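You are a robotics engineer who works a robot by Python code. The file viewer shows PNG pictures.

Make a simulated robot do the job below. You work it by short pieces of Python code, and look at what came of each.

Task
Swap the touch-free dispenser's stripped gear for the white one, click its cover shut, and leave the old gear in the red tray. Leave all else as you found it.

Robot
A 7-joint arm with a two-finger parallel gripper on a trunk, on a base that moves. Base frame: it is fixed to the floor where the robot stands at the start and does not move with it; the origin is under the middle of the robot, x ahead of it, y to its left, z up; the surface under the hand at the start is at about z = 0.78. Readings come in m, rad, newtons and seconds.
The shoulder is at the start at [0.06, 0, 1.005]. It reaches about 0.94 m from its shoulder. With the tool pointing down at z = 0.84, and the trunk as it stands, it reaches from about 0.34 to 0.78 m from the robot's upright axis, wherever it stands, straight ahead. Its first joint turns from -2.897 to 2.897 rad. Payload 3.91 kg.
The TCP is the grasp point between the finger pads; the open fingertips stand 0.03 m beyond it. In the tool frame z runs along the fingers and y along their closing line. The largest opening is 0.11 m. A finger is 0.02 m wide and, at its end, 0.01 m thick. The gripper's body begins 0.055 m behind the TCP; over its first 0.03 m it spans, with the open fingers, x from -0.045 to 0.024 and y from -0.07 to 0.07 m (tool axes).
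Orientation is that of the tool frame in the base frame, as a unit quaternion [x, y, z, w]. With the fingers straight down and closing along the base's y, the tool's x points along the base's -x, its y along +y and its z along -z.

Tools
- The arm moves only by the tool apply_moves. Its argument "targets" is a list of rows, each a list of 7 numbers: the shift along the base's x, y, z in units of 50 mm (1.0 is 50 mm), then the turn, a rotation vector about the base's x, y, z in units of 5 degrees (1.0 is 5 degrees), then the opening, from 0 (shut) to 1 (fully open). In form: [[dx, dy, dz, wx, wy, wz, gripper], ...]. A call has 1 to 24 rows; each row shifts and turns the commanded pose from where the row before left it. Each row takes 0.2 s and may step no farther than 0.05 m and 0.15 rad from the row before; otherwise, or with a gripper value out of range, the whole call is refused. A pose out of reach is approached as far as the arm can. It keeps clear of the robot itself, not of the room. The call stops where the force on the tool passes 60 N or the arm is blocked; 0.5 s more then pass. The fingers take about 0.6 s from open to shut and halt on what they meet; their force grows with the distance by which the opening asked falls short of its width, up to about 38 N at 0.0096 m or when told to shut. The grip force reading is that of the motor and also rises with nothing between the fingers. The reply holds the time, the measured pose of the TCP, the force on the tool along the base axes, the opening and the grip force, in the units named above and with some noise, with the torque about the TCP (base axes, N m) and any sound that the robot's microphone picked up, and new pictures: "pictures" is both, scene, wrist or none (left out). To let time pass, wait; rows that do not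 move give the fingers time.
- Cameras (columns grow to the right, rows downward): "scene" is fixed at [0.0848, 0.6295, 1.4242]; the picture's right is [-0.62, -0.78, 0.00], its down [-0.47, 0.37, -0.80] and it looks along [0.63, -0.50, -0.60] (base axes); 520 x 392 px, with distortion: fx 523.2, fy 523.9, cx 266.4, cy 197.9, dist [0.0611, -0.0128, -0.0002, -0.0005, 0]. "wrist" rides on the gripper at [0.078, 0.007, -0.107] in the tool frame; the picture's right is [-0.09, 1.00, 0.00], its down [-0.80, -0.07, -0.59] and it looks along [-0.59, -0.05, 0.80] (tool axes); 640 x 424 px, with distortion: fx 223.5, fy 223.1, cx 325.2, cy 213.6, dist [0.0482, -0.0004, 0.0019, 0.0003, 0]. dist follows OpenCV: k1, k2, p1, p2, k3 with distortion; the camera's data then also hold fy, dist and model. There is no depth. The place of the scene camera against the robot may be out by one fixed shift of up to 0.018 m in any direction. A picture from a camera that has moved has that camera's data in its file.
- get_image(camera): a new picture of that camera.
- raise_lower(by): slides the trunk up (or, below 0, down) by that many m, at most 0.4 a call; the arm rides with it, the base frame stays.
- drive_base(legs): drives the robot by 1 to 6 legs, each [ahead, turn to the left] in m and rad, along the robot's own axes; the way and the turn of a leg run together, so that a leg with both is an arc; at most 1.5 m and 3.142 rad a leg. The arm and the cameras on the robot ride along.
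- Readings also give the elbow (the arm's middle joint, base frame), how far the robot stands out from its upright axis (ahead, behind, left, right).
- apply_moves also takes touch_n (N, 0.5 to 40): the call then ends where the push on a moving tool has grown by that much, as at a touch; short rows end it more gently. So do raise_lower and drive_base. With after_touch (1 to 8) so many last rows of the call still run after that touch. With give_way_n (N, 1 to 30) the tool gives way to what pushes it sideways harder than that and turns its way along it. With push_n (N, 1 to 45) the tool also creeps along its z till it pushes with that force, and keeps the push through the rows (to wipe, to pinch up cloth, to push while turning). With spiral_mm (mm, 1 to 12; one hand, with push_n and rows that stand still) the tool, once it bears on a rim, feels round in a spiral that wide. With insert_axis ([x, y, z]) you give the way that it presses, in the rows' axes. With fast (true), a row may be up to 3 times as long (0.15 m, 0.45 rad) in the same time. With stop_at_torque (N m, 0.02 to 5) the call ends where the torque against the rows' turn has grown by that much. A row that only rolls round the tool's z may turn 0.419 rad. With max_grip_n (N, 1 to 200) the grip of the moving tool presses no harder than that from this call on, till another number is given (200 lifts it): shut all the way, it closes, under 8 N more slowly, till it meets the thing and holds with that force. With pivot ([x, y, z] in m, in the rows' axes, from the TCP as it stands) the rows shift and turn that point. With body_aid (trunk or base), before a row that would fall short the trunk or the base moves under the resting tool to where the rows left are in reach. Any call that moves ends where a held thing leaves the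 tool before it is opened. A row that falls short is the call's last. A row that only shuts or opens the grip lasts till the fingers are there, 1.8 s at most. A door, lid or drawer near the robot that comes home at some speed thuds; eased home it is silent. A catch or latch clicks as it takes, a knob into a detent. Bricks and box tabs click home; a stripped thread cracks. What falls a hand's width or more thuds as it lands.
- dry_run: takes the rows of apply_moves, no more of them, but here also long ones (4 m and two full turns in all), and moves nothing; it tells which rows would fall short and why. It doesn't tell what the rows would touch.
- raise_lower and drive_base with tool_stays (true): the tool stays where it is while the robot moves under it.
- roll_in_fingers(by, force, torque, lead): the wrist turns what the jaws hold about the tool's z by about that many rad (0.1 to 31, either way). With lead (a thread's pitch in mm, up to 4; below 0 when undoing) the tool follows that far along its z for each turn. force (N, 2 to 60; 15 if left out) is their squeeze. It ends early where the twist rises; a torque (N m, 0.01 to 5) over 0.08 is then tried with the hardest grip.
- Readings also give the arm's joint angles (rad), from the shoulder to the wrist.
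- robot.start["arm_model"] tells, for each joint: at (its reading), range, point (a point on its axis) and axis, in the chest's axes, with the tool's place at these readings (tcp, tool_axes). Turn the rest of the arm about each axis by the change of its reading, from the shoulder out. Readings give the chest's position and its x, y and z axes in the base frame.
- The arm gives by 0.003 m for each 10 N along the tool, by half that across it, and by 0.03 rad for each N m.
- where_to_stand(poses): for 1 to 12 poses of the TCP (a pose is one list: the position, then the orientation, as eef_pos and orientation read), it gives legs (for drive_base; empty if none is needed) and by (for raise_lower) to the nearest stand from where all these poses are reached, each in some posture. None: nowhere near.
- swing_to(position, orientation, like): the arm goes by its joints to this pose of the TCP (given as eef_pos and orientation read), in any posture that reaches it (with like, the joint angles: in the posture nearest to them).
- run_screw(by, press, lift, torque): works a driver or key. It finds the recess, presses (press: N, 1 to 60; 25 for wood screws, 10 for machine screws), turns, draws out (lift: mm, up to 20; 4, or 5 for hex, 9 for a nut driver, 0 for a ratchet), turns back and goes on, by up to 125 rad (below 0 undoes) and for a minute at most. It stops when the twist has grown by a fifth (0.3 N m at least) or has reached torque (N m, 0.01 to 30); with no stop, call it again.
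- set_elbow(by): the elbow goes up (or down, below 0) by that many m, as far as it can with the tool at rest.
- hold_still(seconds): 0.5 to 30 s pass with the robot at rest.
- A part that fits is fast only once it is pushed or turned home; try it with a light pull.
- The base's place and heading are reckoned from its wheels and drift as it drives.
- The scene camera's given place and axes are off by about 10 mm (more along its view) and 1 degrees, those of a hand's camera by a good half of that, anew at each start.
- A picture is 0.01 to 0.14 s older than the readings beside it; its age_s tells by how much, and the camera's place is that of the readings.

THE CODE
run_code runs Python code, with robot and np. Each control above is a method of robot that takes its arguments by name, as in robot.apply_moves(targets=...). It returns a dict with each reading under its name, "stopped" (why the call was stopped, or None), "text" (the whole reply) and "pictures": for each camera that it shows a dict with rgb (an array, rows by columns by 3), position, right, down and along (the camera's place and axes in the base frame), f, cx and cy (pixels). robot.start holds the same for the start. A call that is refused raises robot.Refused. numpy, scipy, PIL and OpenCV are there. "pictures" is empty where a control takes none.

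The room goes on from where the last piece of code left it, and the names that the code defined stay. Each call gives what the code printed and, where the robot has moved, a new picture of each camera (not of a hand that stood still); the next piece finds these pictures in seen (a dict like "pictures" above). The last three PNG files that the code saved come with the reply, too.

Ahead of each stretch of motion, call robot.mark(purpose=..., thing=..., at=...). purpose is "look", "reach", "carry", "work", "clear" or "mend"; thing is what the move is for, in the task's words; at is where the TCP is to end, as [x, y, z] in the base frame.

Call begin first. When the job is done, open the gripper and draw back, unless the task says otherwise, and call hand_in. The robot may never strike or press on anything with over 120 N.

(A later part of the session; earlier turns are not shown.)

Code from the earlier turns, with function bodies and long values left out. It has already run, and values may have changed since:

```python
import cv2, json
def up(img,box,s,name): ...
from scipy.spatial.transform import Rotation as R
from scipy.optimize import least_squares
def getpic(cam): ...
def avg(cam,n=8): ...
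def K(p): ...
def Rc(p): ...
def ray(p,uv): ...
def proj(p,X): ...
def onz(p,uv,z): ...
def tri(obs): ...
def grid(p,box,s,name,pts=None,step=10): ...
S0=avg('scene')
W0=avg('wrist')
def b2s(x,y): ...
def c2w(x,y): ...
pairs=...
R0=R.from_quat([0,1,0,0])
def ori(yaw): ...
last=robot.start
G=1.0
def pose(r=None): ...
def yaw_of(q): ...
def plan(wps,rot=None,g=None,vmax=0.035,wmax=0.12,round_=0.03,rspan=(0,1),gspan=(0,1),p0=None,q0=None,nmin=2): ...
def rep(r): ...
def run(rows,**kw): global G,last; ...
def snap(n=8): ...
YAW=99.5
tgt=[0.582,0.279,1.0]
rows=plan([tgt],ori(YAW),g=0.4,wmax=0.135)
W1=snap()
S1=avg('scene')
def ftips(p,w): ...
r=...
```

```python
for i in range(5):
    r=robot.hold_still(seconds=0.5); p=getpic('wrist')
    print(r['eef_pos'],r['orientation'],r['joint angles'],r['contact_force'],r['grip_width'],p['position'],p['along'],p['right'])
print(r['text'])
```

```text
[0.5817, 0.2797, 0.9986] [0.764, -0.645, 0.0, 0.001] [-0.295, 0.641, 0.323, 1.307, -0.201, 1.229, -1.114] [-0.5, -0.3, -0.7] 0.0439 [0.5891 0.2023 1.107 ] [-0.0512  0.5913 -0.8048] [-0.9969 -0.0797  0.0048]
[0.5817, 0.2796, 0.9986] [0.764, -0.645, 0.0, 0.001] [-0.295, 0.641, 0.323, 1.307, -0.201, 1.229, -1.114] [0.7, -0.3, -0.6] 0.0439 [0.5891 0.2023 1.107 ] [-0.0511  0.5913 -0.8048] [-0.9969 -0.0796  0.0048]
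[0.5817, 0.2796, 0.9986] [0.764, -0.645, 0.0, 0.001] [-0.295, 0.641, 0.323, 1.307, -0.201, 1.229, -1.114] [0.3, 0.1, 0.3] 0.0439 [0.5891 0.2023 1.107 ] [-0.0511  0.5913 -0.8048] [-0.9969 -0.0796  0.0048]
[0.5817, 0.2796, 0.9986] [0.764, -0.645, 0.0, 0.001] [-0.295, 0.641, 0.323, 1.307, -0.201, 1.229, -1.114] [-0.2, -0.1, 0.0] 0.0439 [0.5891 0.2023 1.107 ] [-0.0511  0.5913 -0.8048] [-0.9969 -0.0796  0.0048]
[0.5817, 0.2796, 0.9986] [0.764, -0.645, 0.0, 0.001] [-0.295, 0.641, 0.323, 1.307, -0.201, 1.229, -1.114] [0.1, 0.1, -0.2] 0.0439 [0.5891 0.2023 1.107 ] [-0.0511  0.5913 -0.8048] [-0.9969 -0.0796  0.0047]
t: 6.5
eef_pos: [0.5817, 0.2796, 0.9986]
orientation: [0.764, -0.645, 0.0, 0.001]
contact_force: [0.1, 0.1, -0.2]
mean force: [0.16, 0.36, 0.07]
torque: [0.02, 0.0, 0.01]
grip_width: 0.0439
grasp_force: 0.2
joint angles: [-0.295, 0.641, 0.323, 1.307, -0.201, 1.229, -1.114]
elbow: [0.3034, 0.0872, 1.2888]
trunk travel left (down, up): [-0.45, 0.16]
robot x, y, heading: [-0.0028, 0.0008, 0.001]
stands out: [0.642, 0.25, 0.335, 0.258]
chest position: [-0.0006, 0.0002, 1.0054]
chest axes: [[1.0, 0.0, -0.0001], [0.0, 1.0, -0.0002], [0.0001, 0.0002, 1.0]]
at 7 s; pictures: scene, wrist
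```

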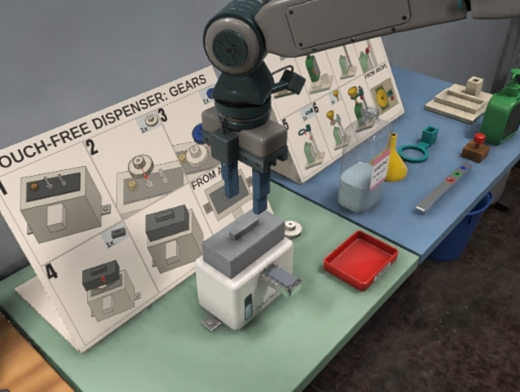

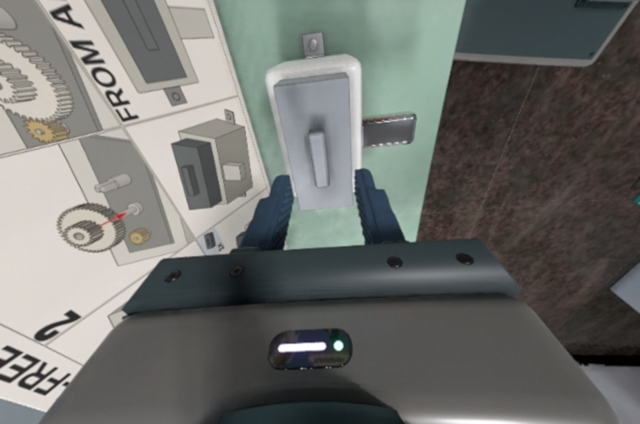

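```python
def corr(p,x):
    q=dict(p); Rm=Rc(p)
    q['position']=p['position']+Rm@x[:3]
    Rn=Rm@R.from_rotvec(x[3:6]).as_matrix()
    q['right'],q['down'],q['along']=Rn.T
    return q
def boxpt(c,name):
    cx,cy,zt,yaw,L,Wd,H,hl,hw,hh=c
    e1=np.array([np.cos(yaw),np.sin(yaw),0]);e2=np.array([-np.sin(yaw),np.cos(yaw),0])
    kind,fb,lr=name
    s1=-1 if fb=='F' else 1; s2=1 if lr=='L' else -1
    if kind in 'tb': return np.array([cx,cy,zt-(H if kind=='b' else 0)])+e1*s1*Wd/2+e2*s2*L/2
    return np.array([cx,cy,zt+(hh if kind=='h' else 0)])+e1*s1*hw/2+e2*s2*hl/2
obs=[('S0','tFL',(229.8,260.6)),('S0','tFR',(284.3,220.6)),('S0','tBR',(256.5,205)),('S0','tBL',(202,242.3)),('S0','bFL',(230.6,278.3)),('S0','bFR',(284,236.5)),('S0','bBL',(202.8,259.8)),
('W0','tFL',(634.3,166.2)),('W0','tFR',(512,190.4)),('W0','tBR',(504,224.2)),('W0','tBL',(610.5,205)),('W0','bFL',(602.8,154.6)),('W0','bFR',(494.8,177.8)),('W0','bBR',(488.6,209.5)),
('W1','tBR',(273.3,85.8)),('W1','tFR',(348.3,76.8)),('W1','tFL',(352.8,205.2)),('W1','tBL',(299.3,209.8)),('W1','bBR',(280,79.3)),('W1','bFR',(345,71.8)),
('S0','hFL',(234.3,233.2)),('S0','hFR',(258,217.8)),('W0','hFL',(598,196.5)),('W0','hFR',(548,205)),('W1','hFL',(329,186.3)),('W1','hBL',(315.3,187.5)),('W1','hBR',(308.3,133.3)),('W1','hFR',(323.6,132))]
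# fingertip inner corners: (picture, tool-frame point, pixel)
fobs=[('W0',(.01,-.055,.03),(242,177.8)),('W0',(-.01,-.055,.03),(249.3,201)),('W0',(.01,.055,.03),(404,164.8)),('W0',(-.01,.055,.03),(401.2,190)),
('W1',(.01,-.022,.03),(287.5,174.8)),('W1',(.01,.022,.03),(356,169)),
('S1',(-.01,-.022,.03),(228.5,198.2)),('S1',(.01,-.022,.03),(238.2,192.3)),('S1',(-.01,.032,.03),(258,214.8)),('S1',(.01,.032,.03),(267.5,208.5))]
camT=np.array([0.078,0.007,-0.107]); camR=np.array([[-0.0889,0.996,-0.001],[-0.8007,-0.072,-0.5948],[-0.5925,-0.052,0.804]]).T
u_,s_,vt_=np.linalg.svd(camR); camR=u_@vt_
def toolpose_cam(p):
    Rt=Rc(p)@camR.T
    return p['position']-Rt@camT,Rt
def res(x,mode=0,pr=False):
    c=x[:10];xw=x[10:16];xs=x[16:22]; dw=x[22]
    def wp(p):
        if mode==1:
            p=dict(p); p['position']=p['tcp']+p['q'].apply(camT); p['right'],p['down'],p['along']=(p['q'].as_matrix()@camR).T
        return p
    raw={'W0':wp(W0),'W1':wp(W1)}
    cams={'S0':corr(S0,xs),'S1':corr(S0,xs),'W0':corr(raw['W0'],xw),'W1':corr(raw['W1'],xw)}
    out=[]
    for cn,n,uv in obs:
        e=proj(cams[cn],boxpt(c,n))[0]-uv; out+=list(e/(0.8 if n[0]=='h' else 0.4))
        if pr: print(cn,n,e.round(1),end='; ')
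    for cn,X,uv in fobs:
        t,Rt=toolpose_cam(raw['W0' if cn=='W0' else 'W1'])
        X=np.array(X)+[0,np.sign(X[1])*dw,0]
        e=proj(cams[cn],t+Rt@X)[0]-uv; out+=list(e/1.0)
        if pr: print(cn,X,e.round(1),end='; ')
    out+=list(xw[:3]/.004)+list(xw[3:]/.008)+list(xs[:3]/.012)+list(xs[3:]/.015)+[dw/.001]
    return np.array(out)
x0=np.r_[0.582,0.279,0.908,np.radians(9.5),.118,.057,.033,.05,.012,.012,np.zeros(13)]
for mode in (0,1):
    s=least_squares(res,x0,args=(mode,),x_scale=0.01); print('\nmode',mode,s.cost,s.x[:10],np.degrees(s.x[3]),'\n',s.x[10:16],s.x[16:22],s.x[22]); res(s.x,mode,True)
    cov=np.linalg.inv(s.jac.T@s.jac); print('\nsd',np.sqrt(np.diag(cov)))
    if mode==0: sol0=s.x
    else: sol1=s.x
print(toolpose_cam(W1)[0],W1['tcp'],toolpose_cam(W0)[0],W0['tcp'])
```

```text
mode 0 19.852481375354685 [0.5852 0.2818 0.9145 0.1796 0.1175 0.0569 0.0343 0.0495 0.012  0.0136] 10.291795933430766 
 [ 0.0009  0.0013 -0.0041 -0.0086  0.0033  0.0042] [-0.0037 -0.0078  0.0167 -0.0026 -0.0033 -0.0034] 0.0012981862844940251
S0 tFL [-0.1 -0. ]; S0 tFR [-0.1 -0.4]; S0 tBR [ 0.  -0.1]; S0 tBL [-0.4  0. ]; S0 bFL [ 0.1 -0.1]; S0 bFR [-0.3  0.7]; S0 bBL [ 0.5 -0.1]; W0 tFL [ 0.2 -0.3]; W0 tFR [0.1 0.2]; W0 tBR [-0.6 -0.1]; W0 tBL [-0.5  0.7]; W0 bFL [ 0.  -0.3]; W0 bFR [0.3 0. ]; W0 bBR [0.1 0.3]; W1 tBR [-0.  -0.3]; W1 tFR [ 0.1 -0.2]; W1 tFL [-0.4  0. ]; W1 tBL [0.5 0.1]; W1 bBR [0.  0.4]; W1 bFR [-0.2  0.1]; S0 hFL [0.6 0.8]; S0 hFR [ 0.2 -0.2]; W0 hFL [ 1.  -0.9]; W0 hFR [-0.1 -0.1]; W1 hFL [-0.1 -0.3]; W1 hBL [ 0.9 -0.3]; W1 hBR [0.1 0.6]; W1 hFR [-0.3  0.3]; W0 [ 0.01   -0.0563  0.03  ] [-0.7  0.4]; W0 [-0.01   -0.0563  0.03  ] [0.5 0.8]; W0 [0.01   0.0563 0.03  ] [ 0.5 -0.6]; W0 [-0.01    0.0563  0.03  ] [-0.1 -0.3]; W1 [ 0.01   -0.0233  0.03  ] [ 0.6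 -0.4]; W1 [0.01   0.0233 0.03  ] [-0.7 -0.4]; S1 [-0.01   -0.0233  0.03  ] [0.1 0. ]; S1 [ 0.01   -0.0233  0.03  ] [ 0.2 -0.3]; S1 [-0.01    0.0333  0.03  ] [-0.4 -0. ]; S1 [0.01   0.0333 0.03  ] [-0.1 -0.4]; 
sd [0.0003 0.0004 0.0009 0.0032 0.0004 0.0003 0.0004 0.0006 0.0006 0.0005 0.0004 0.0006 0.0008 0.0033 0.0021 0.0019 0.0051 0.005  0.0038 0.0066 0.0066 0.0045
 0.0003]

mode 1 19.42020547737186 [0.585  0.2812 0.9134 0.1822 0.1172 0.0569 0.0343 0.0493 0.012  0.0137] 10.439464829596643 
 [ 0.0019  0.0015 -0.0034 -0.0061 -0.0022 -0.0012] [-0.0013 -0.0062  0.0197 -0.0017 -0.0056 -0.0041] 0.0011640125194850319
S0 tFL [-0.1 -0. ]; S0 tFR [-0.1 -0.5]; S0 tBR [-0.  -0.1]; S0 tBL [-0.4  0. ]; S0 bFL [ 0.1 -0.1]; S0 bFR [-0.3  0.7]; S0 bBL [ 0.5 -0.1]; W0 tFL [ 0.1 -0.3]; W0 tFR [-0.   0.1]; W0 tBR [-0.5 -0.3]; W0 tBL [-0.4  0.7]; W0 bFL [-0.  -0.2]; W0 bFR [ 0.4 -0. ]; W0 bBR [0.3 0.2]; W1 tBR [-0.2 -0.3]; W1 tFR [-0.1 -0.3]; W1 tFL [-0.3  0.3]; W1 tBL [0.5 0.1]; W1 bBR [0.3 0.4]; W1 bFR [0. 0.]; S0 hFL [0.6 0.7]; S0 hFR [ 0.1 -0.3]; W0 hFL [ 0.9 -0.9]; W0 hFR [-0.2 -0.2]; W1 hFL [-0.3 -0.2]; W1 hBL [ 0.7 -0.3]; W1 hBR [-0.2  0.6]; W1 hFR [-0.6  0.3]; W0 [ 0.01   -0.0562  0.03  ] [-0.7  0.1]; W0 [-0.01   -0.0562  0.03  ] [0.5 0.6]; W0 [0.01   0.0562 0.03  ] [ 0.7 -0.2]; W0 [-0.01    0.0562  0.03  ] [0.  0.2]; W1 [ 0.01   -0.0232  0.03  ] [ 0.7 -0.6]; W1 [0.01   0.0232 0.03  ] [-0.8 -0.2]; S1 [-0.01   -0.0232  0.03  ] [0.2 0.2]; S1 [ 0.01   -0.0232  0.03  ] [ 0.4 -0.1]; S1 [-0.01    0.0332  0.03  ] [-0.4  0.2]; S1 [0.01   0.0332 0.03  ] [-0.  -0.2]; 
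sd [0.0003 0.0004 0.0009 0.0032 0.0004 0.0003 0.0004 0.0006 0.0006 0.0005 0.0004 0.0006 0.0008 0.0033 0.0021 0.0019 0.0051 0.005  0.0038 0.0066 0.0066 0.0045
 0.0003]
[0.5825 0.2802 1.    ] [0.5817 0.2796 0.9987] [ 0.4746 -0.0112  1.0525] [ 0.4749 -0.0117  1.054 ]
at 7 s; pictures: none, as the robot has not moved
```

```python
YAW=100.3
COV=np.array([0.585,0.2812,0.946])
robot.mark(purpose='reach',thing="dispenser's cover",at=list(COV))
run(plan([COV+[0,0,0.025],COV],ori(YAW),g=0.25,vmax=0.02,rspan=(0,.6)))
W2=snap(); S2=avg('scene')
grid(W2,(260,80,400,250),6,'a.png',step=10)
grid(S2,(195,160,305,290),8,'b.png',step=10)
```

```text
t 8.2 pos [0.5865 0.2804 0.9469] ypr [100.23   0.01   0.16] F [-0.2, 0.2, -0.1] T [-0.03, -0.01, 0.03] w 0.0273 gf 0.0 stopped None
   | joints allow a turn about the tool's z of: [4.887, -2.269]
at 8 s; pictures: scene, wrist, a.png, b.png
```

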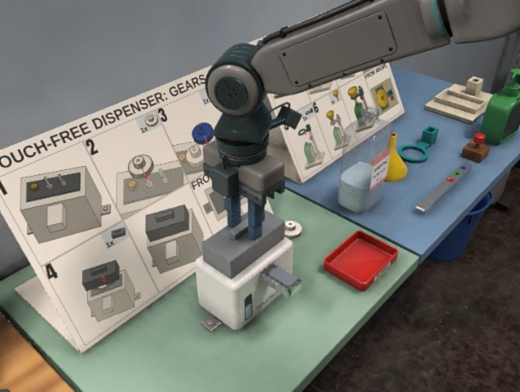

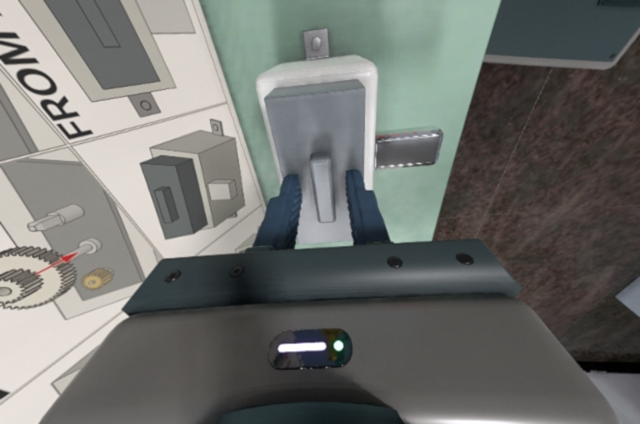

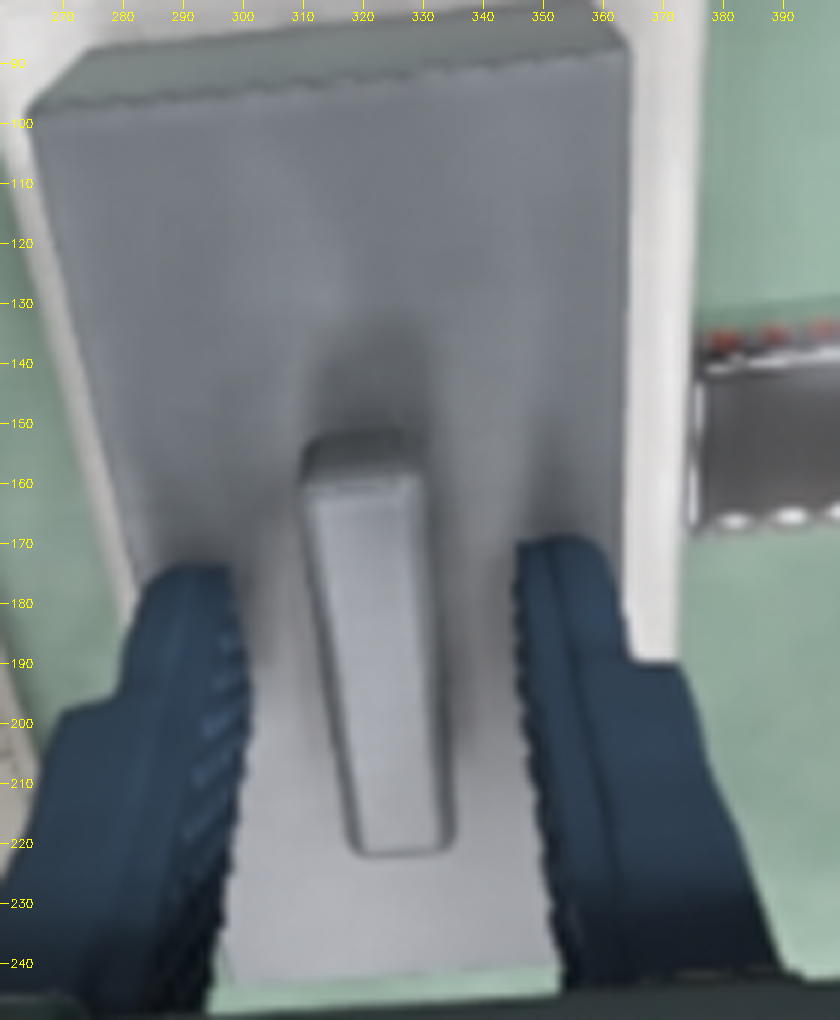

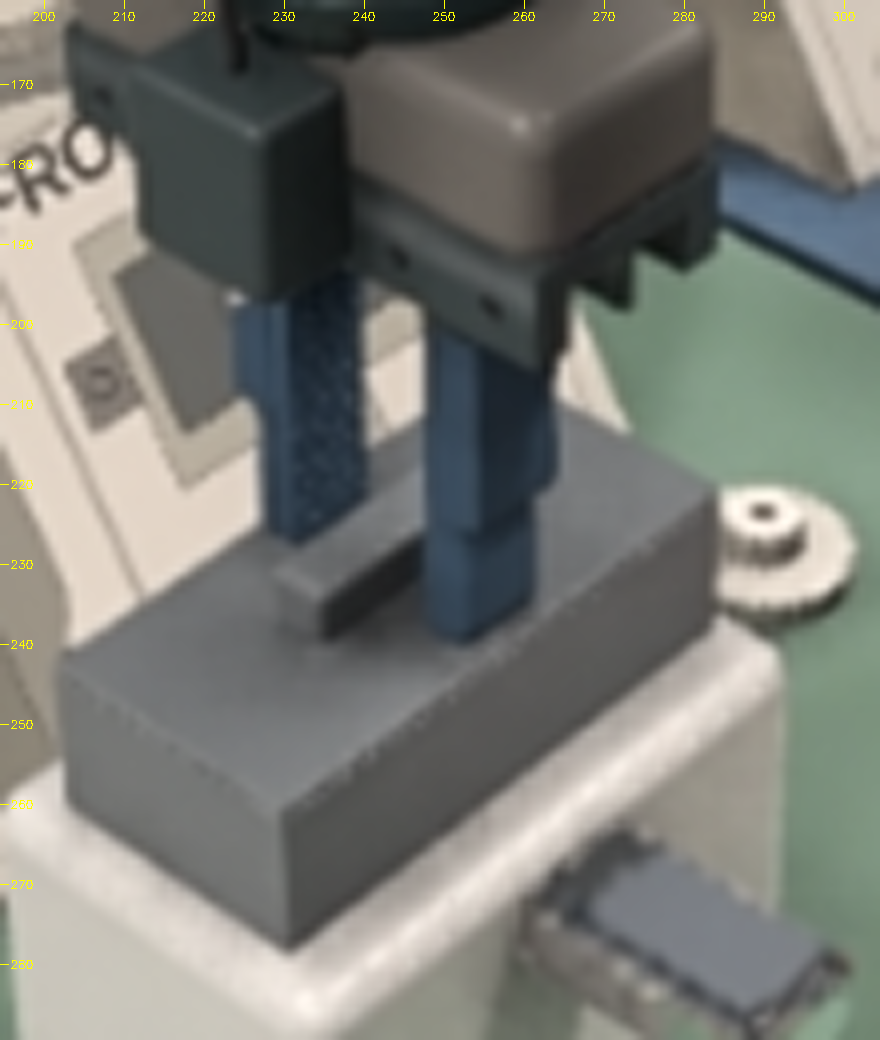

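```python
print(toolpose_cam(W2)[0],W2['tcp'],yaw_of(R.from_matrix(toolpose_cam(W2)[1])),yaw_of(R.from_matrix(toolpose_cam(W1)[1])))
obs+=[('W2','tBR',(263.6,97.6)),('W2','tFR',(364.6,87.2)),('W2','tBL',(298.3,243.8)),('W2','bBR',(275,87.4)),('W2','hFL',(335.6,221)),('W2','hBL',(317.5,222.6)),('W2','hBR',(309.6,161)),('W2','hFR',(330.3,159.3))]
fobs+=[('W2',(.01,-.01365,.03),(298,173.7)),('W2',(.01,.01365,.03),(345.6,169.7)),('S2',(-.01,-.01365,.03),(231.3,227.8)),('S2',(-.01,.02365,.03),(252,240.4)),('S2',(.01,.02365,.03),(261.3,234))]
WS={'W0':W0,'W1':W1,'W2':W2}
def res(x,mode=0,pr=False):
    c=x[:10];xw=x[10:16];xs=x[16:22]; dw=x[22]
    def wp(p):
        if mode==1:
            p=dict(p); p['position']=p['tcp']+p['q'].apply(camT); p['right'],p['down'],p['along']=(p['q'].as_matrix()@camR).T
        return p
    raw={k:wp(v) for k,v in WS.items()}
    cams={k:corr(v,xw) for k,v in raw.items()}; Sc=corr(S0,xs)
    out=[]
    for cn,n,uv in obs:
        e=proj(cams.get(cn,Sc),boxpt(c,n))[0]-uv; out+=list(e/(0.8 if n[0]=='h' else 0.4))
        if pr and cn[1]!='0': print(cn,n,e.round(1),end='; ')
    for cn,X,uv in fobs:
        t,Rt=toolpose_cam(raw['W'+cn[1:]])
        X=np.array(X)+[0,np.sign(X[1])*dw,0]
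        e=proj(cams.get(cn,Sc),t+Rt@X)[0]-uv; out+=list(e/1.0)
        if pr: print(cn,e.round(1),end='; ')
    out+=list(xw[:3]/.004)+list(xw[3:]/.008)+list(xs[:3]/.012)+list(xs[3:]/.015)+[dw/.001]
    return np.array(out)
sols={}
for mode in (0,1):
    s=least_squares(res,x0,args=(mode,),x_scale=0.01); print('\nmode',mode,s.cost,s.x[:10],np.degrees(s.x[3]),'\n',s.x[10:16],s.x[16:22],s.x[22]); res(s.x,mode,True)
    sols[mode]=s.x
```

```text
[0.5859 0.282  0.9465] [0.5865 0.2804 0.9469] [100.2079   0.0064   0.2467] [99.6824  0.2065 -0.1036]

mode 0 35.705063830384674 [0.5851 0.2823 0.9153 0.1839 0.1174 0.0567 0.0345 0.0495 0.0126 0.0135] 10.534879770651575 
 [ 0.0007 -0.0002 -0.0047 -0.0179  0.0049  0.0009] [-0.0015 -0.0069  0.0172 -0.0012 -0.0067 -0.0049] 0.0017659850465077541
W1 tBR [-0.   0.3]; W1 tFR [0.  0.4]; W1 tFL [-0.5  0.1]; W1 tBL [0.7 0.1]; W1 bBR [0.  0.4]; W1 bFR [-0.3  0.1]; W1 hFL [0.2 0. ]; W1 hBL [0.6 0.1]; W1 hBR [-0.3  1.3]; W1 hFR [0.1 0.9]; W2 tBR [ 0.2 -0.1]; W2 tFR [ 0.2 -0.4]; W2 tBL [ 0.1 -0.4]; W2 bBR [-0.7 -0.4]; W2 hFL [-0.2  0.1]; W2 hBL [ 1.1 -0.3]; W2 hBR [ 0.  -0.3]; W2 hFR [-0.1 -0.5]; W0 [-1.2  0.3]; W0 [-0.   0.5]; W0 [ 1.  -0.1]; W0 [ 0.2 -0.1]; W1 [ 0.  -0.4]; W1 [-0.1 -0.1]; S1 [ 0.1 -0.1]; S1 [ 0.2 -0.3]; S1 [-0.   0.2]; S1 [ 0.3 -0.2]; W2 [ 1.4 -0.2]; W2 [-1.9  0.2]; S2 [0.3 0.8]; S2 [-0.3  0.5]; S2 [-0.2  0.1]; 
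mode 1 42.22552290584939 [0.5854 0.281  0.9144 0.182  0.1173 0.0571 0.0345 0.0492 0.0127 0.014 ] 10.42676650019551 
 [ 0.0022  0.0009 -0.0044 -0.0103 -0.0034 -0.0011] [-0.0005 -0.0048  0.019   0.0013 -0.0067 -0.0026] 0.001767650443783252
W1 tBR [-1.  -0.2]; W1 tFR [-0.5 -0.3]; W1 tFL [-0.5  0.3]; W1 tBL [0.1 0.2]; W1 bBR [-0.4  0.3]; W1 bFR [-0.3 -0.1]; W1 hFL [-0.3  0. ]; W1 hBL [-0.1  0. ]; W1 hBR [-1.2  1.1]; W1 hFR [-0.7  0.7]; W2 tBR [1.  0.1]; W2 tFR [ 0.5 -0.1]; W2 tBL [ 0.4 -0.7]; W2 bBR [0.3 0.4]; W2 hFL [ 0.1 -0.2]; W2 hBL [ 1.3 -0.6]; W2 hBR [ 0.3 -0.4]; W2 hFR [ 0.1 -0.5]; W0 [-1.2  0.2]; W0 [0.  0.5]; W0 [ 1.  -0.1]; W0 [0.3 0.1]; W1 [-0.1 -0.4]; W1 [-0.3 -0.1]; S1 [-0.1  0.6]; S1 [0.1 0.4]; S1 [-0.1  0.9]; S1 [0.2 0.5]; W2 [ 1.2 -0.2]; W2 [-2.1  0.2]; S2 [0.3 0. ]; S2 [-0.3 -0.4]; S2 [-0.2 -0.8];
at 8 s; pictures: none, as the robot has not moved
```

```python
robot.mark(purpose='work',thing="dispenser's cover",at=list(COV+[0,0,0.045]))
run([[0,0,0,0,0,0,0]])
W3=snap(); print(toolpose_cam(W3)[0],yaw_of(R.from_matrix(toolpose_cam(W3)[1])))
COVGRIP=(toolpose_cam(W3),pose())
grid(W3,(240,40,400,250),5,'a.png',step=10)
if 0.006<last['grip_width']<0.016:
    run([[0,0,d/50,0,0,0,0] for d in (1.5,2,2.5,3,4,6,8,10,8)])
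    W4=snap(); S4=avg('scene'); print(toolpose_cam(W4)[0])
    grid(S4,(185,150,315,300),7,'b.png',step=10)
```

```text
t 8.8 pos [0.586  0.2804 0.947 ] ypr [100.23   0.01   0.16] F [-1.9, 0.8, 0.5] T [-0.01, 0.05, -0.01] w 0.0129 gf 37.9 stopped None
   | mean force: [-0.82, 0.36, 0.96]
   | joints allow a turn about the tool's z of: [4.887, -2.269]
[0.5853 0.2819 0.9466] [100.2088   0.0501   0.2464]
t 11.0 pos [0.5853 0.2815 0.9918] ypr [100.23   0.01   0.16] F [-0.7, -0.1, -0.3] T [0.02, -0.05, -0.01] w 0.0129 gf 37.7 stopped None
   | joints allow a turn about the tool's z of: [4.712, -2.269]
   | heard: pop
[0.5856 0.2807 0.9914]
at 11 s; pictures: scene, wrist, a.png, b.png
```

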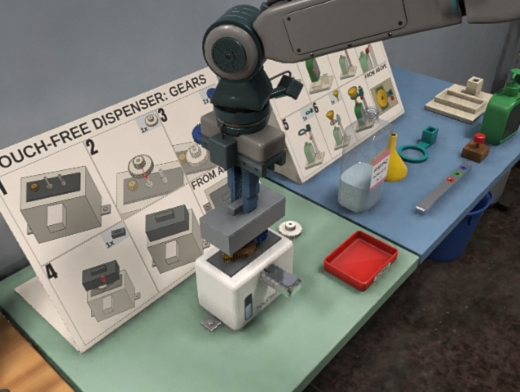

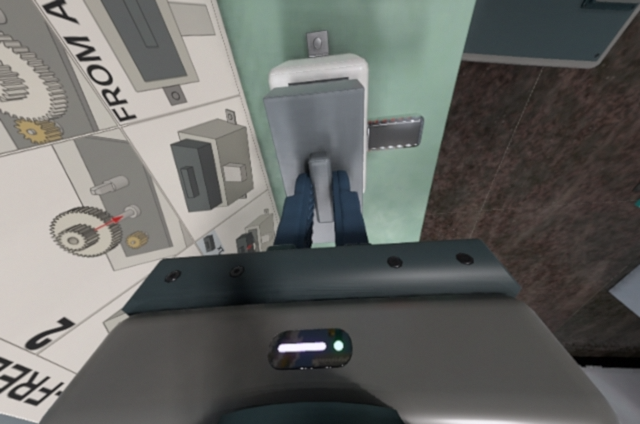

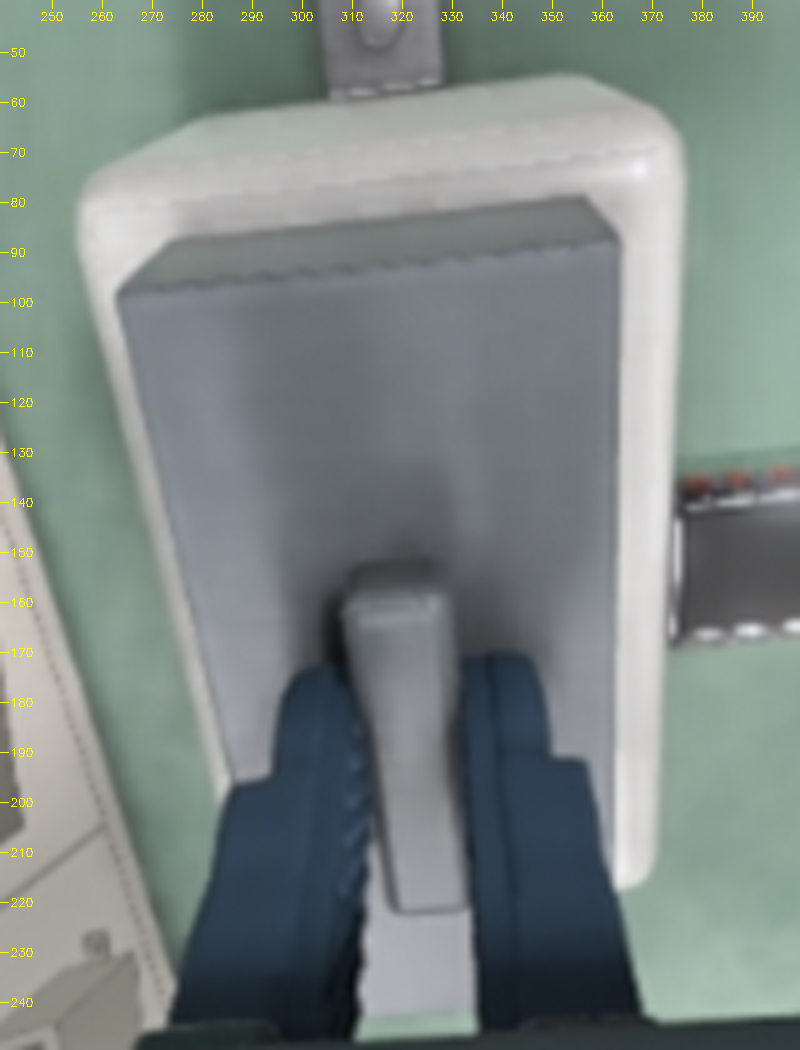

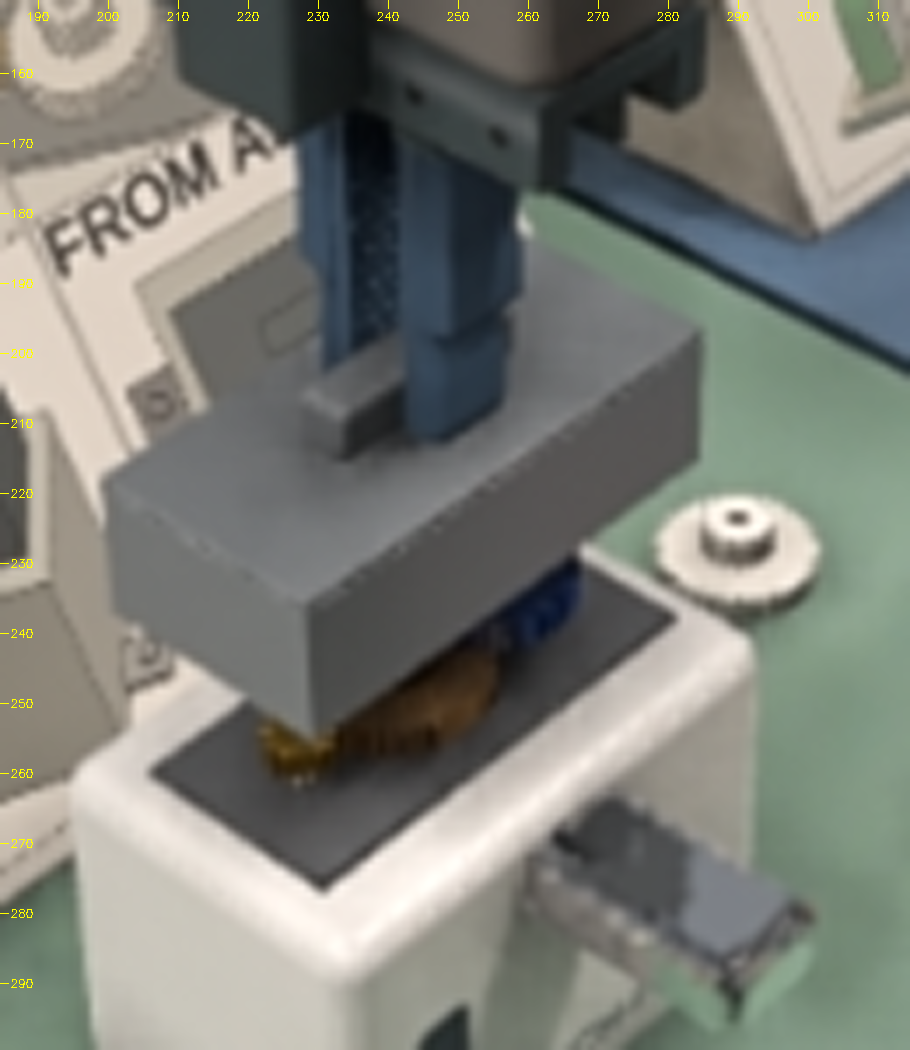

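```python
XW=sols[0][10:16]; XS=sols[0][16:22]
Sc=corr(S0,XS); W0c=corr(W0,XW); W1c=corr(W1,XW); W2c=corr(W2,XW)
print('tab R screw',tri([(W0c,(447,170)),(W1c,(313,44)),(W2c,(316.5,43))]))
print('gear hole',tri([(Sc,(289.9,223.5)),(W0c,(399.8,204.6))]))
print('table corner',tri([(Sc,(419,256)),(W0c,(323,104))]))
print('bottle top',tri([(Sc,(371,113)),(W0c,(306,250))]), onz(Sc,(357,211),0.78),onz(Sc,(339,198),0.78),onz(Sc,(382,196),0.78))
for k in ('tray fl','tray bl','tray br','tray fr'):
    a,b=pairs[k]; print(k,*tri([(Sc,b2s(*a)),(W0c,c2w(*b))]))
z=0.78
print('card BL',onz(Sc,(82,353),z),'card BR (wrist)',onz(W0c,(395.5,221),z))
print('table front',onz(Sc,(419,256),z),onz(Sc,(292,391),z),'table left',onz(Sc,(0,308),z),onz(Sc,(72,391),z))
print(proj(Sc,[[0.5,0.44,0.78],[0.49,0.5,0.78]]))
a=np.abs(W4['rgb'].astype(int)-W3['rgb'].astype(int)).clip(0,255).astype(np.uint8)
grid(W4,(240,40,400,250),5,'a.png',step=10)
```

```text
tab R screw (array([0.5996, 0.2045, 0.7871]), [array([ 1. , -0.8]), array([-0.4, -0.3]), array([-0.9, -1.8])])
gear hole (array([0.6637, 0.1237, 0.7973]), [array([-0.2, -0.2]), array([-0. , -0.2])])
table corner (array([ 0.4711, -0.0121,  0.7795]), [array([-0.3, -0.2]), array([-0.2, -0.4])])
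bottle top (array([ 0.6321, -0.0463,  0.9636]), [array([5.7, 9.8]), array([ 2.2, 14.9])]) [ 0.627  -0.0186  0.78  ] [ 0.6793 -0.0206  0.78  ] [ 0.6303 -0.0943  0.78  ]
tray fl [0.4739 0.1276 0.7966] [array([0.2, 0.1]), array([0.1, 0.2])]
tray bl [0.5521 0.1431 0.8007] [array([-0.6, -0.6]), array([-0.2, -0.8])]
tray br [0.5705 0.0396 0.7991] [array([-0.4, -0.3]), array([-0.1, -0.5])]
tray fr [0.4907 0.025  0.7996] [array([0.6, 0.4]), array([0.3, 0.7])]
card BL [0.6407 0.5353 0.78  ] card BR (wrist) [0.7213 0.1256 0.78  ]
table front [ 0.4702 -0.0118  0.78  ] [0.4055 0.3365 0.78  ] table left [0.8015 0.6015 0.78  ] [0.5904 0.5694 0.78  ]
[[189.9118 384.1868]
 [153.9824 415.3684]]
at 11 s; pictures: a.png
```

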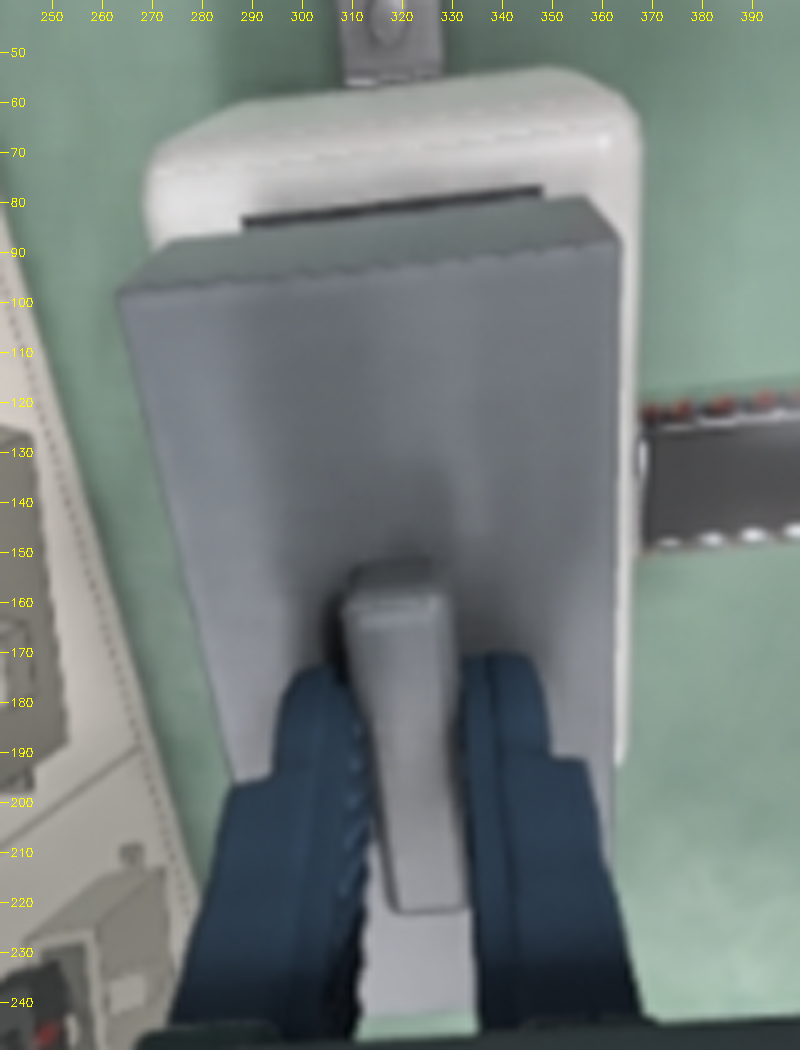

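```python
def tpose():
    p=getpic('wrist'); t,Rt=toolpose_cam(p); return t,R.from_matrix(Rt)
PARK=np.array([0.47,0.42,0.8458])
robot.mark(purpose='carry',thing="dispenser's cover",at=list(PARK))
t,q=tpose()
rows=plan([[0.47,0.42,0.998],PARK+[0,0,0.007]],ori(YAW),p0=t,round_=0.04)
print(robot.dry_run(targets=rows)['text'])
run(rows)
if not last['stopped']:
    run([[0,0,-2/50,0,0,0,0]]*6,touch_n=2.5)
    print(tpose()[0])
    W5=snap(); S5=avg('scene')
    grid(S5,(195,200,305,300),9,'a.png',step=10)
```

```text
every row is in reach
t 13.8 pos [0.4704 0.4198 0.8528] ypr [100.23  -0.07   0.09] F [1.3, -1.4, -1.4] T [0.01, -0.02, 0.01] w 0.0129 gf 38.1 stopped None
   | joints allow a turn about the tool's z of: [4.538, -2.618]
t 15.5 pos [0.4696 0.4207 0.8466] ypr [100.23   0.01   0.16] F [1.0, 0.0, 0.8] T [0.06, 0.03, -0.03] w 0.0129 gf 37.8 stopped stopped in row 6: the force on the tool changed by as much as was asked; the commanded pose now lies on the row's line, as far along as the tool got
   | joints allow a turn about the tool's z of: [4.538, -2.618]
   | stopped in row 6: the force on the tool changed by as much as was asked; the commanded pose now lies on the row's line, as far along as the tool got
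[0.47   0.4209 0.8461]
at 15 s; pictures: scene, wrist, a.png
```

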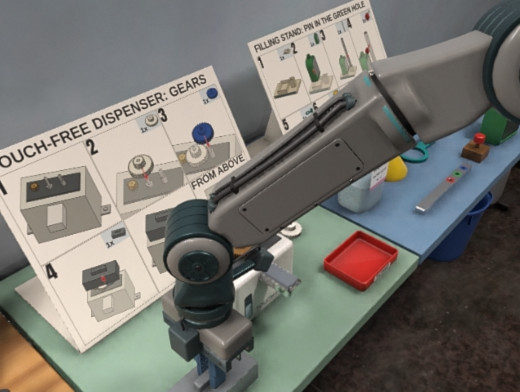

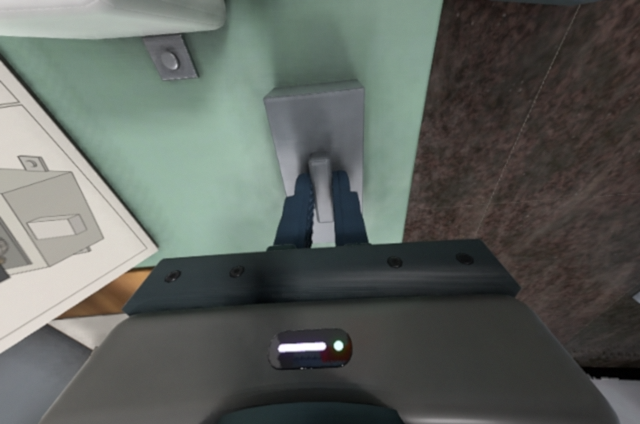

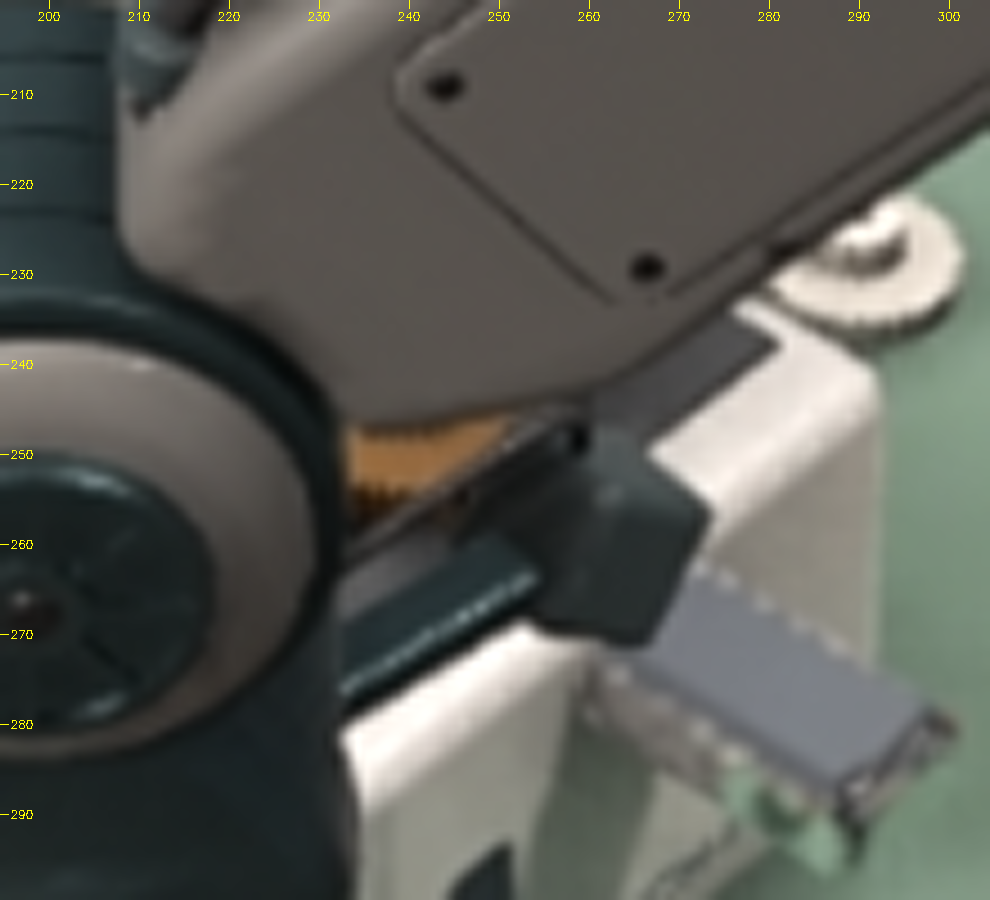

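```python
PARKPOSE=tpose()
robot.mark(purpose='clear',thing="dispenser's cover",at=[0.47,0.421,0.89])
run([[0,0,0,0,0,0,0.28]])
W6=snap()
tgt=[0.589,0.26,0.97]
robot.mark(purpose='reach',thing="blue gear",at=tgt)
t,q=tpose()
run(plan([[t[0],t[1],0.975],tgt],ori(YAW),p0=t,round_=0.05))
W7=snap(); S7=avg('scene'); print(tpose()[0])
grid(S7,(195,200,305,300),9,'a.png',step=10)
grid(W7,(260,90,390,250),7,'b.png',step=10)
```

```text
t 16.0 pos [0.4695 0.4209 0.8464] ypr [100.23   0.01   0.16] F [0.0, 0.1, 0.0] T [-0.02, -0.01, 0.03] w 0.0306 gf 0.0 stopped None
   | mean force: [-0.02, -0.41, 0.46]
   | joints allow a turn about the tool's z of: [4.538, -2.618]
t 18.9 pos [0.5899 0.2594 0.9717] ypr [100.3   -0.01  -0.16] F [0.1, -0.1, -0.3] T [0.01, 0.03, -0.01] w 0.0306 gf 0.0 stopped None
   | joints allow a turn about the tool's z of: [4.887, -2.269]
[0.5892 0.2603 0.9709]
at 19 s; pictures: scene, wrist, a.png, b.png
```

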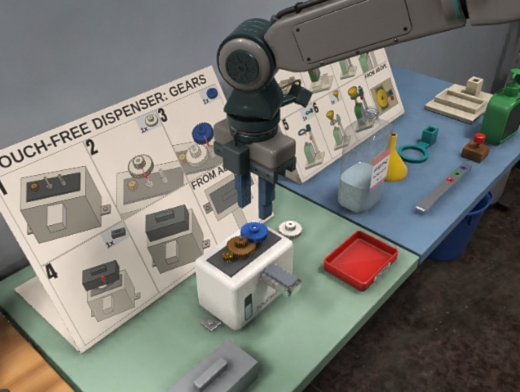

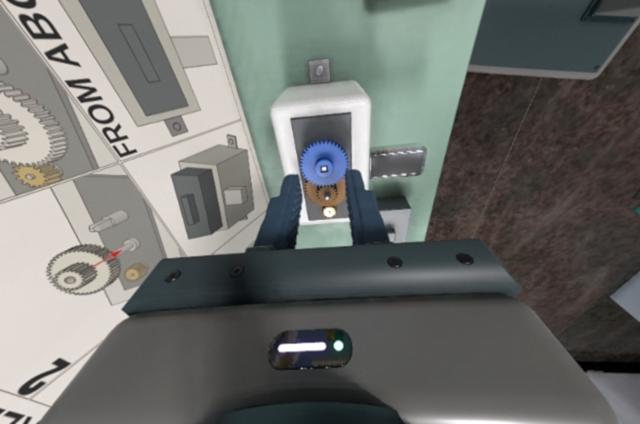

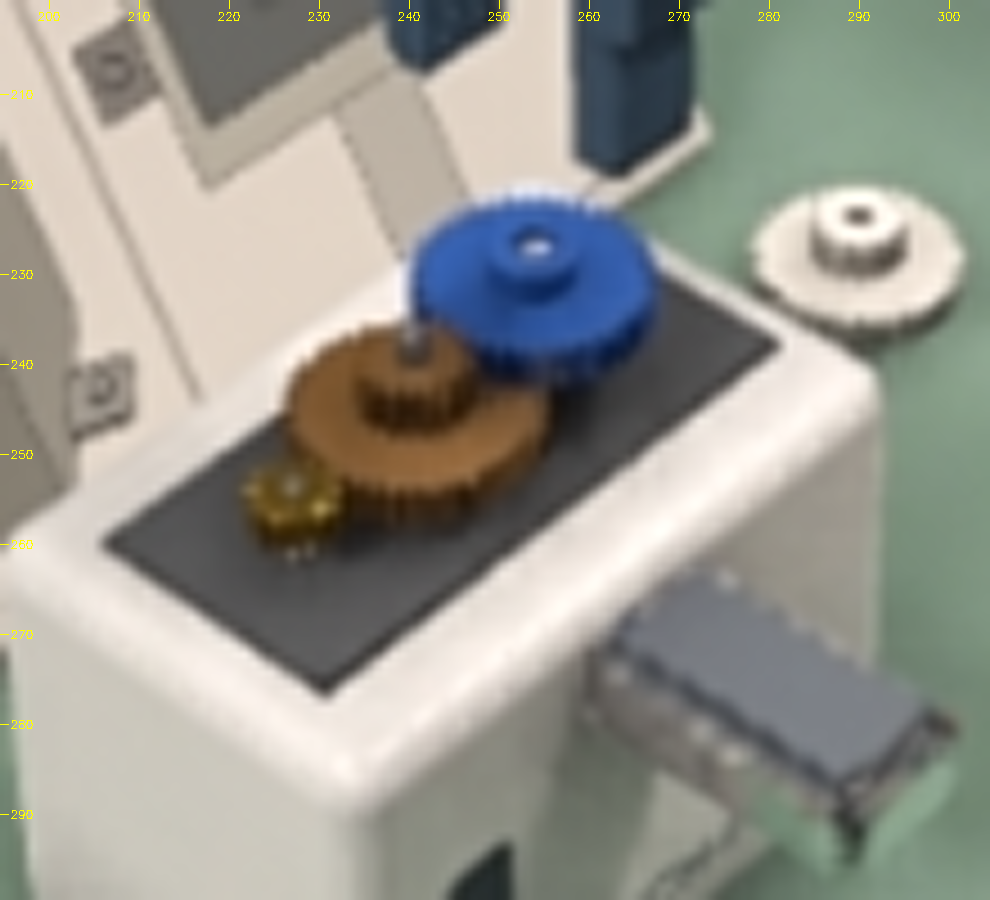

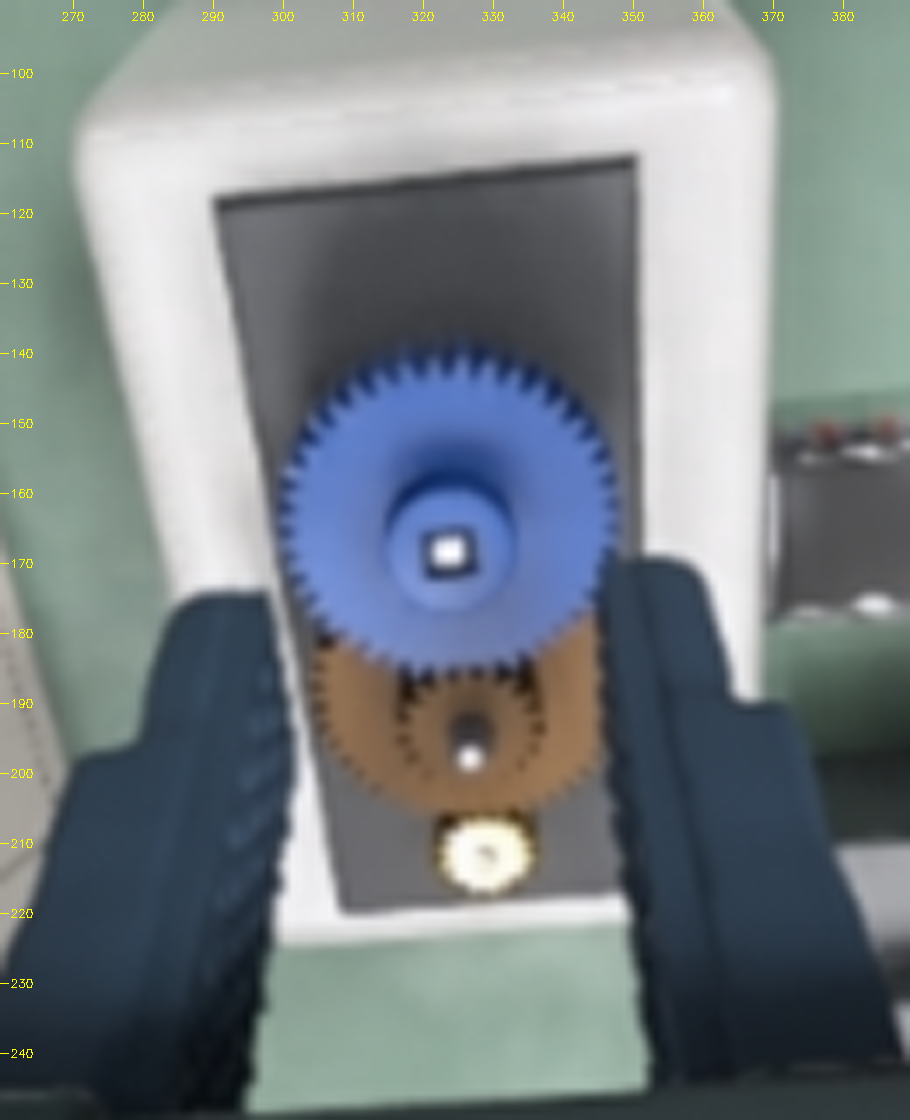

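```python
W7=snap(16); S7=avg('scene',16)
W7c=corr(W7,XW); S7c=corr(S7,XS)
for k,(a,b) in {'blue shaft':((254.1,227),(323.8,168.3)),'mid shaft':((240.3,236.0),(326.6,197.8)),'pinion':((227.2,253.5),(329,211.4)),'plate FR':((281.5,237.8),(350.8,113.3)),'plate BL':((205.5,259.8),(308.2,220.2))}.items():
    print(k,*tri([(S7c,a),(W7c,b)]))
def circ(c,r,z,n=48):
    a=np.linspace(0,2*np.pi,n,endpoint=False); return np.c_[c[0]+r*np.cos(a),c[1]+r*np.sin(a),np.full(n,z)]
grid(S7,(218,215,272,265),18,'a.png',step=5)
grid(W7,(295,132,355,222),12,'b.png',step=5)
grid(S7,(272,212,308,244),24,'c.png',step=5)
```

```text
blue shaft [0.5881 0.2621 0.9105] [array([-0.4, -0.1]), array([ 0.5, -0.4])]
mid shaft [0.5832 0.2909 0.9113] [array([-0.2, -0.1]), array([ 0.2, -0.2])]
pinion [0.5781 0.3182 0.8955] [array([0., 0.]), array([-0.1,  0. ])]
plate FR [0.5688 0.2242 0.8816] [array([-0.5, -0.1]), array([ 0.8, -0.7])]
plate BL [0.5994 0.3432 0.8818] [array([0., 0.]), array([-0.,  0.])]
at 19 s; pictures: a.png, b.png, c.png
```

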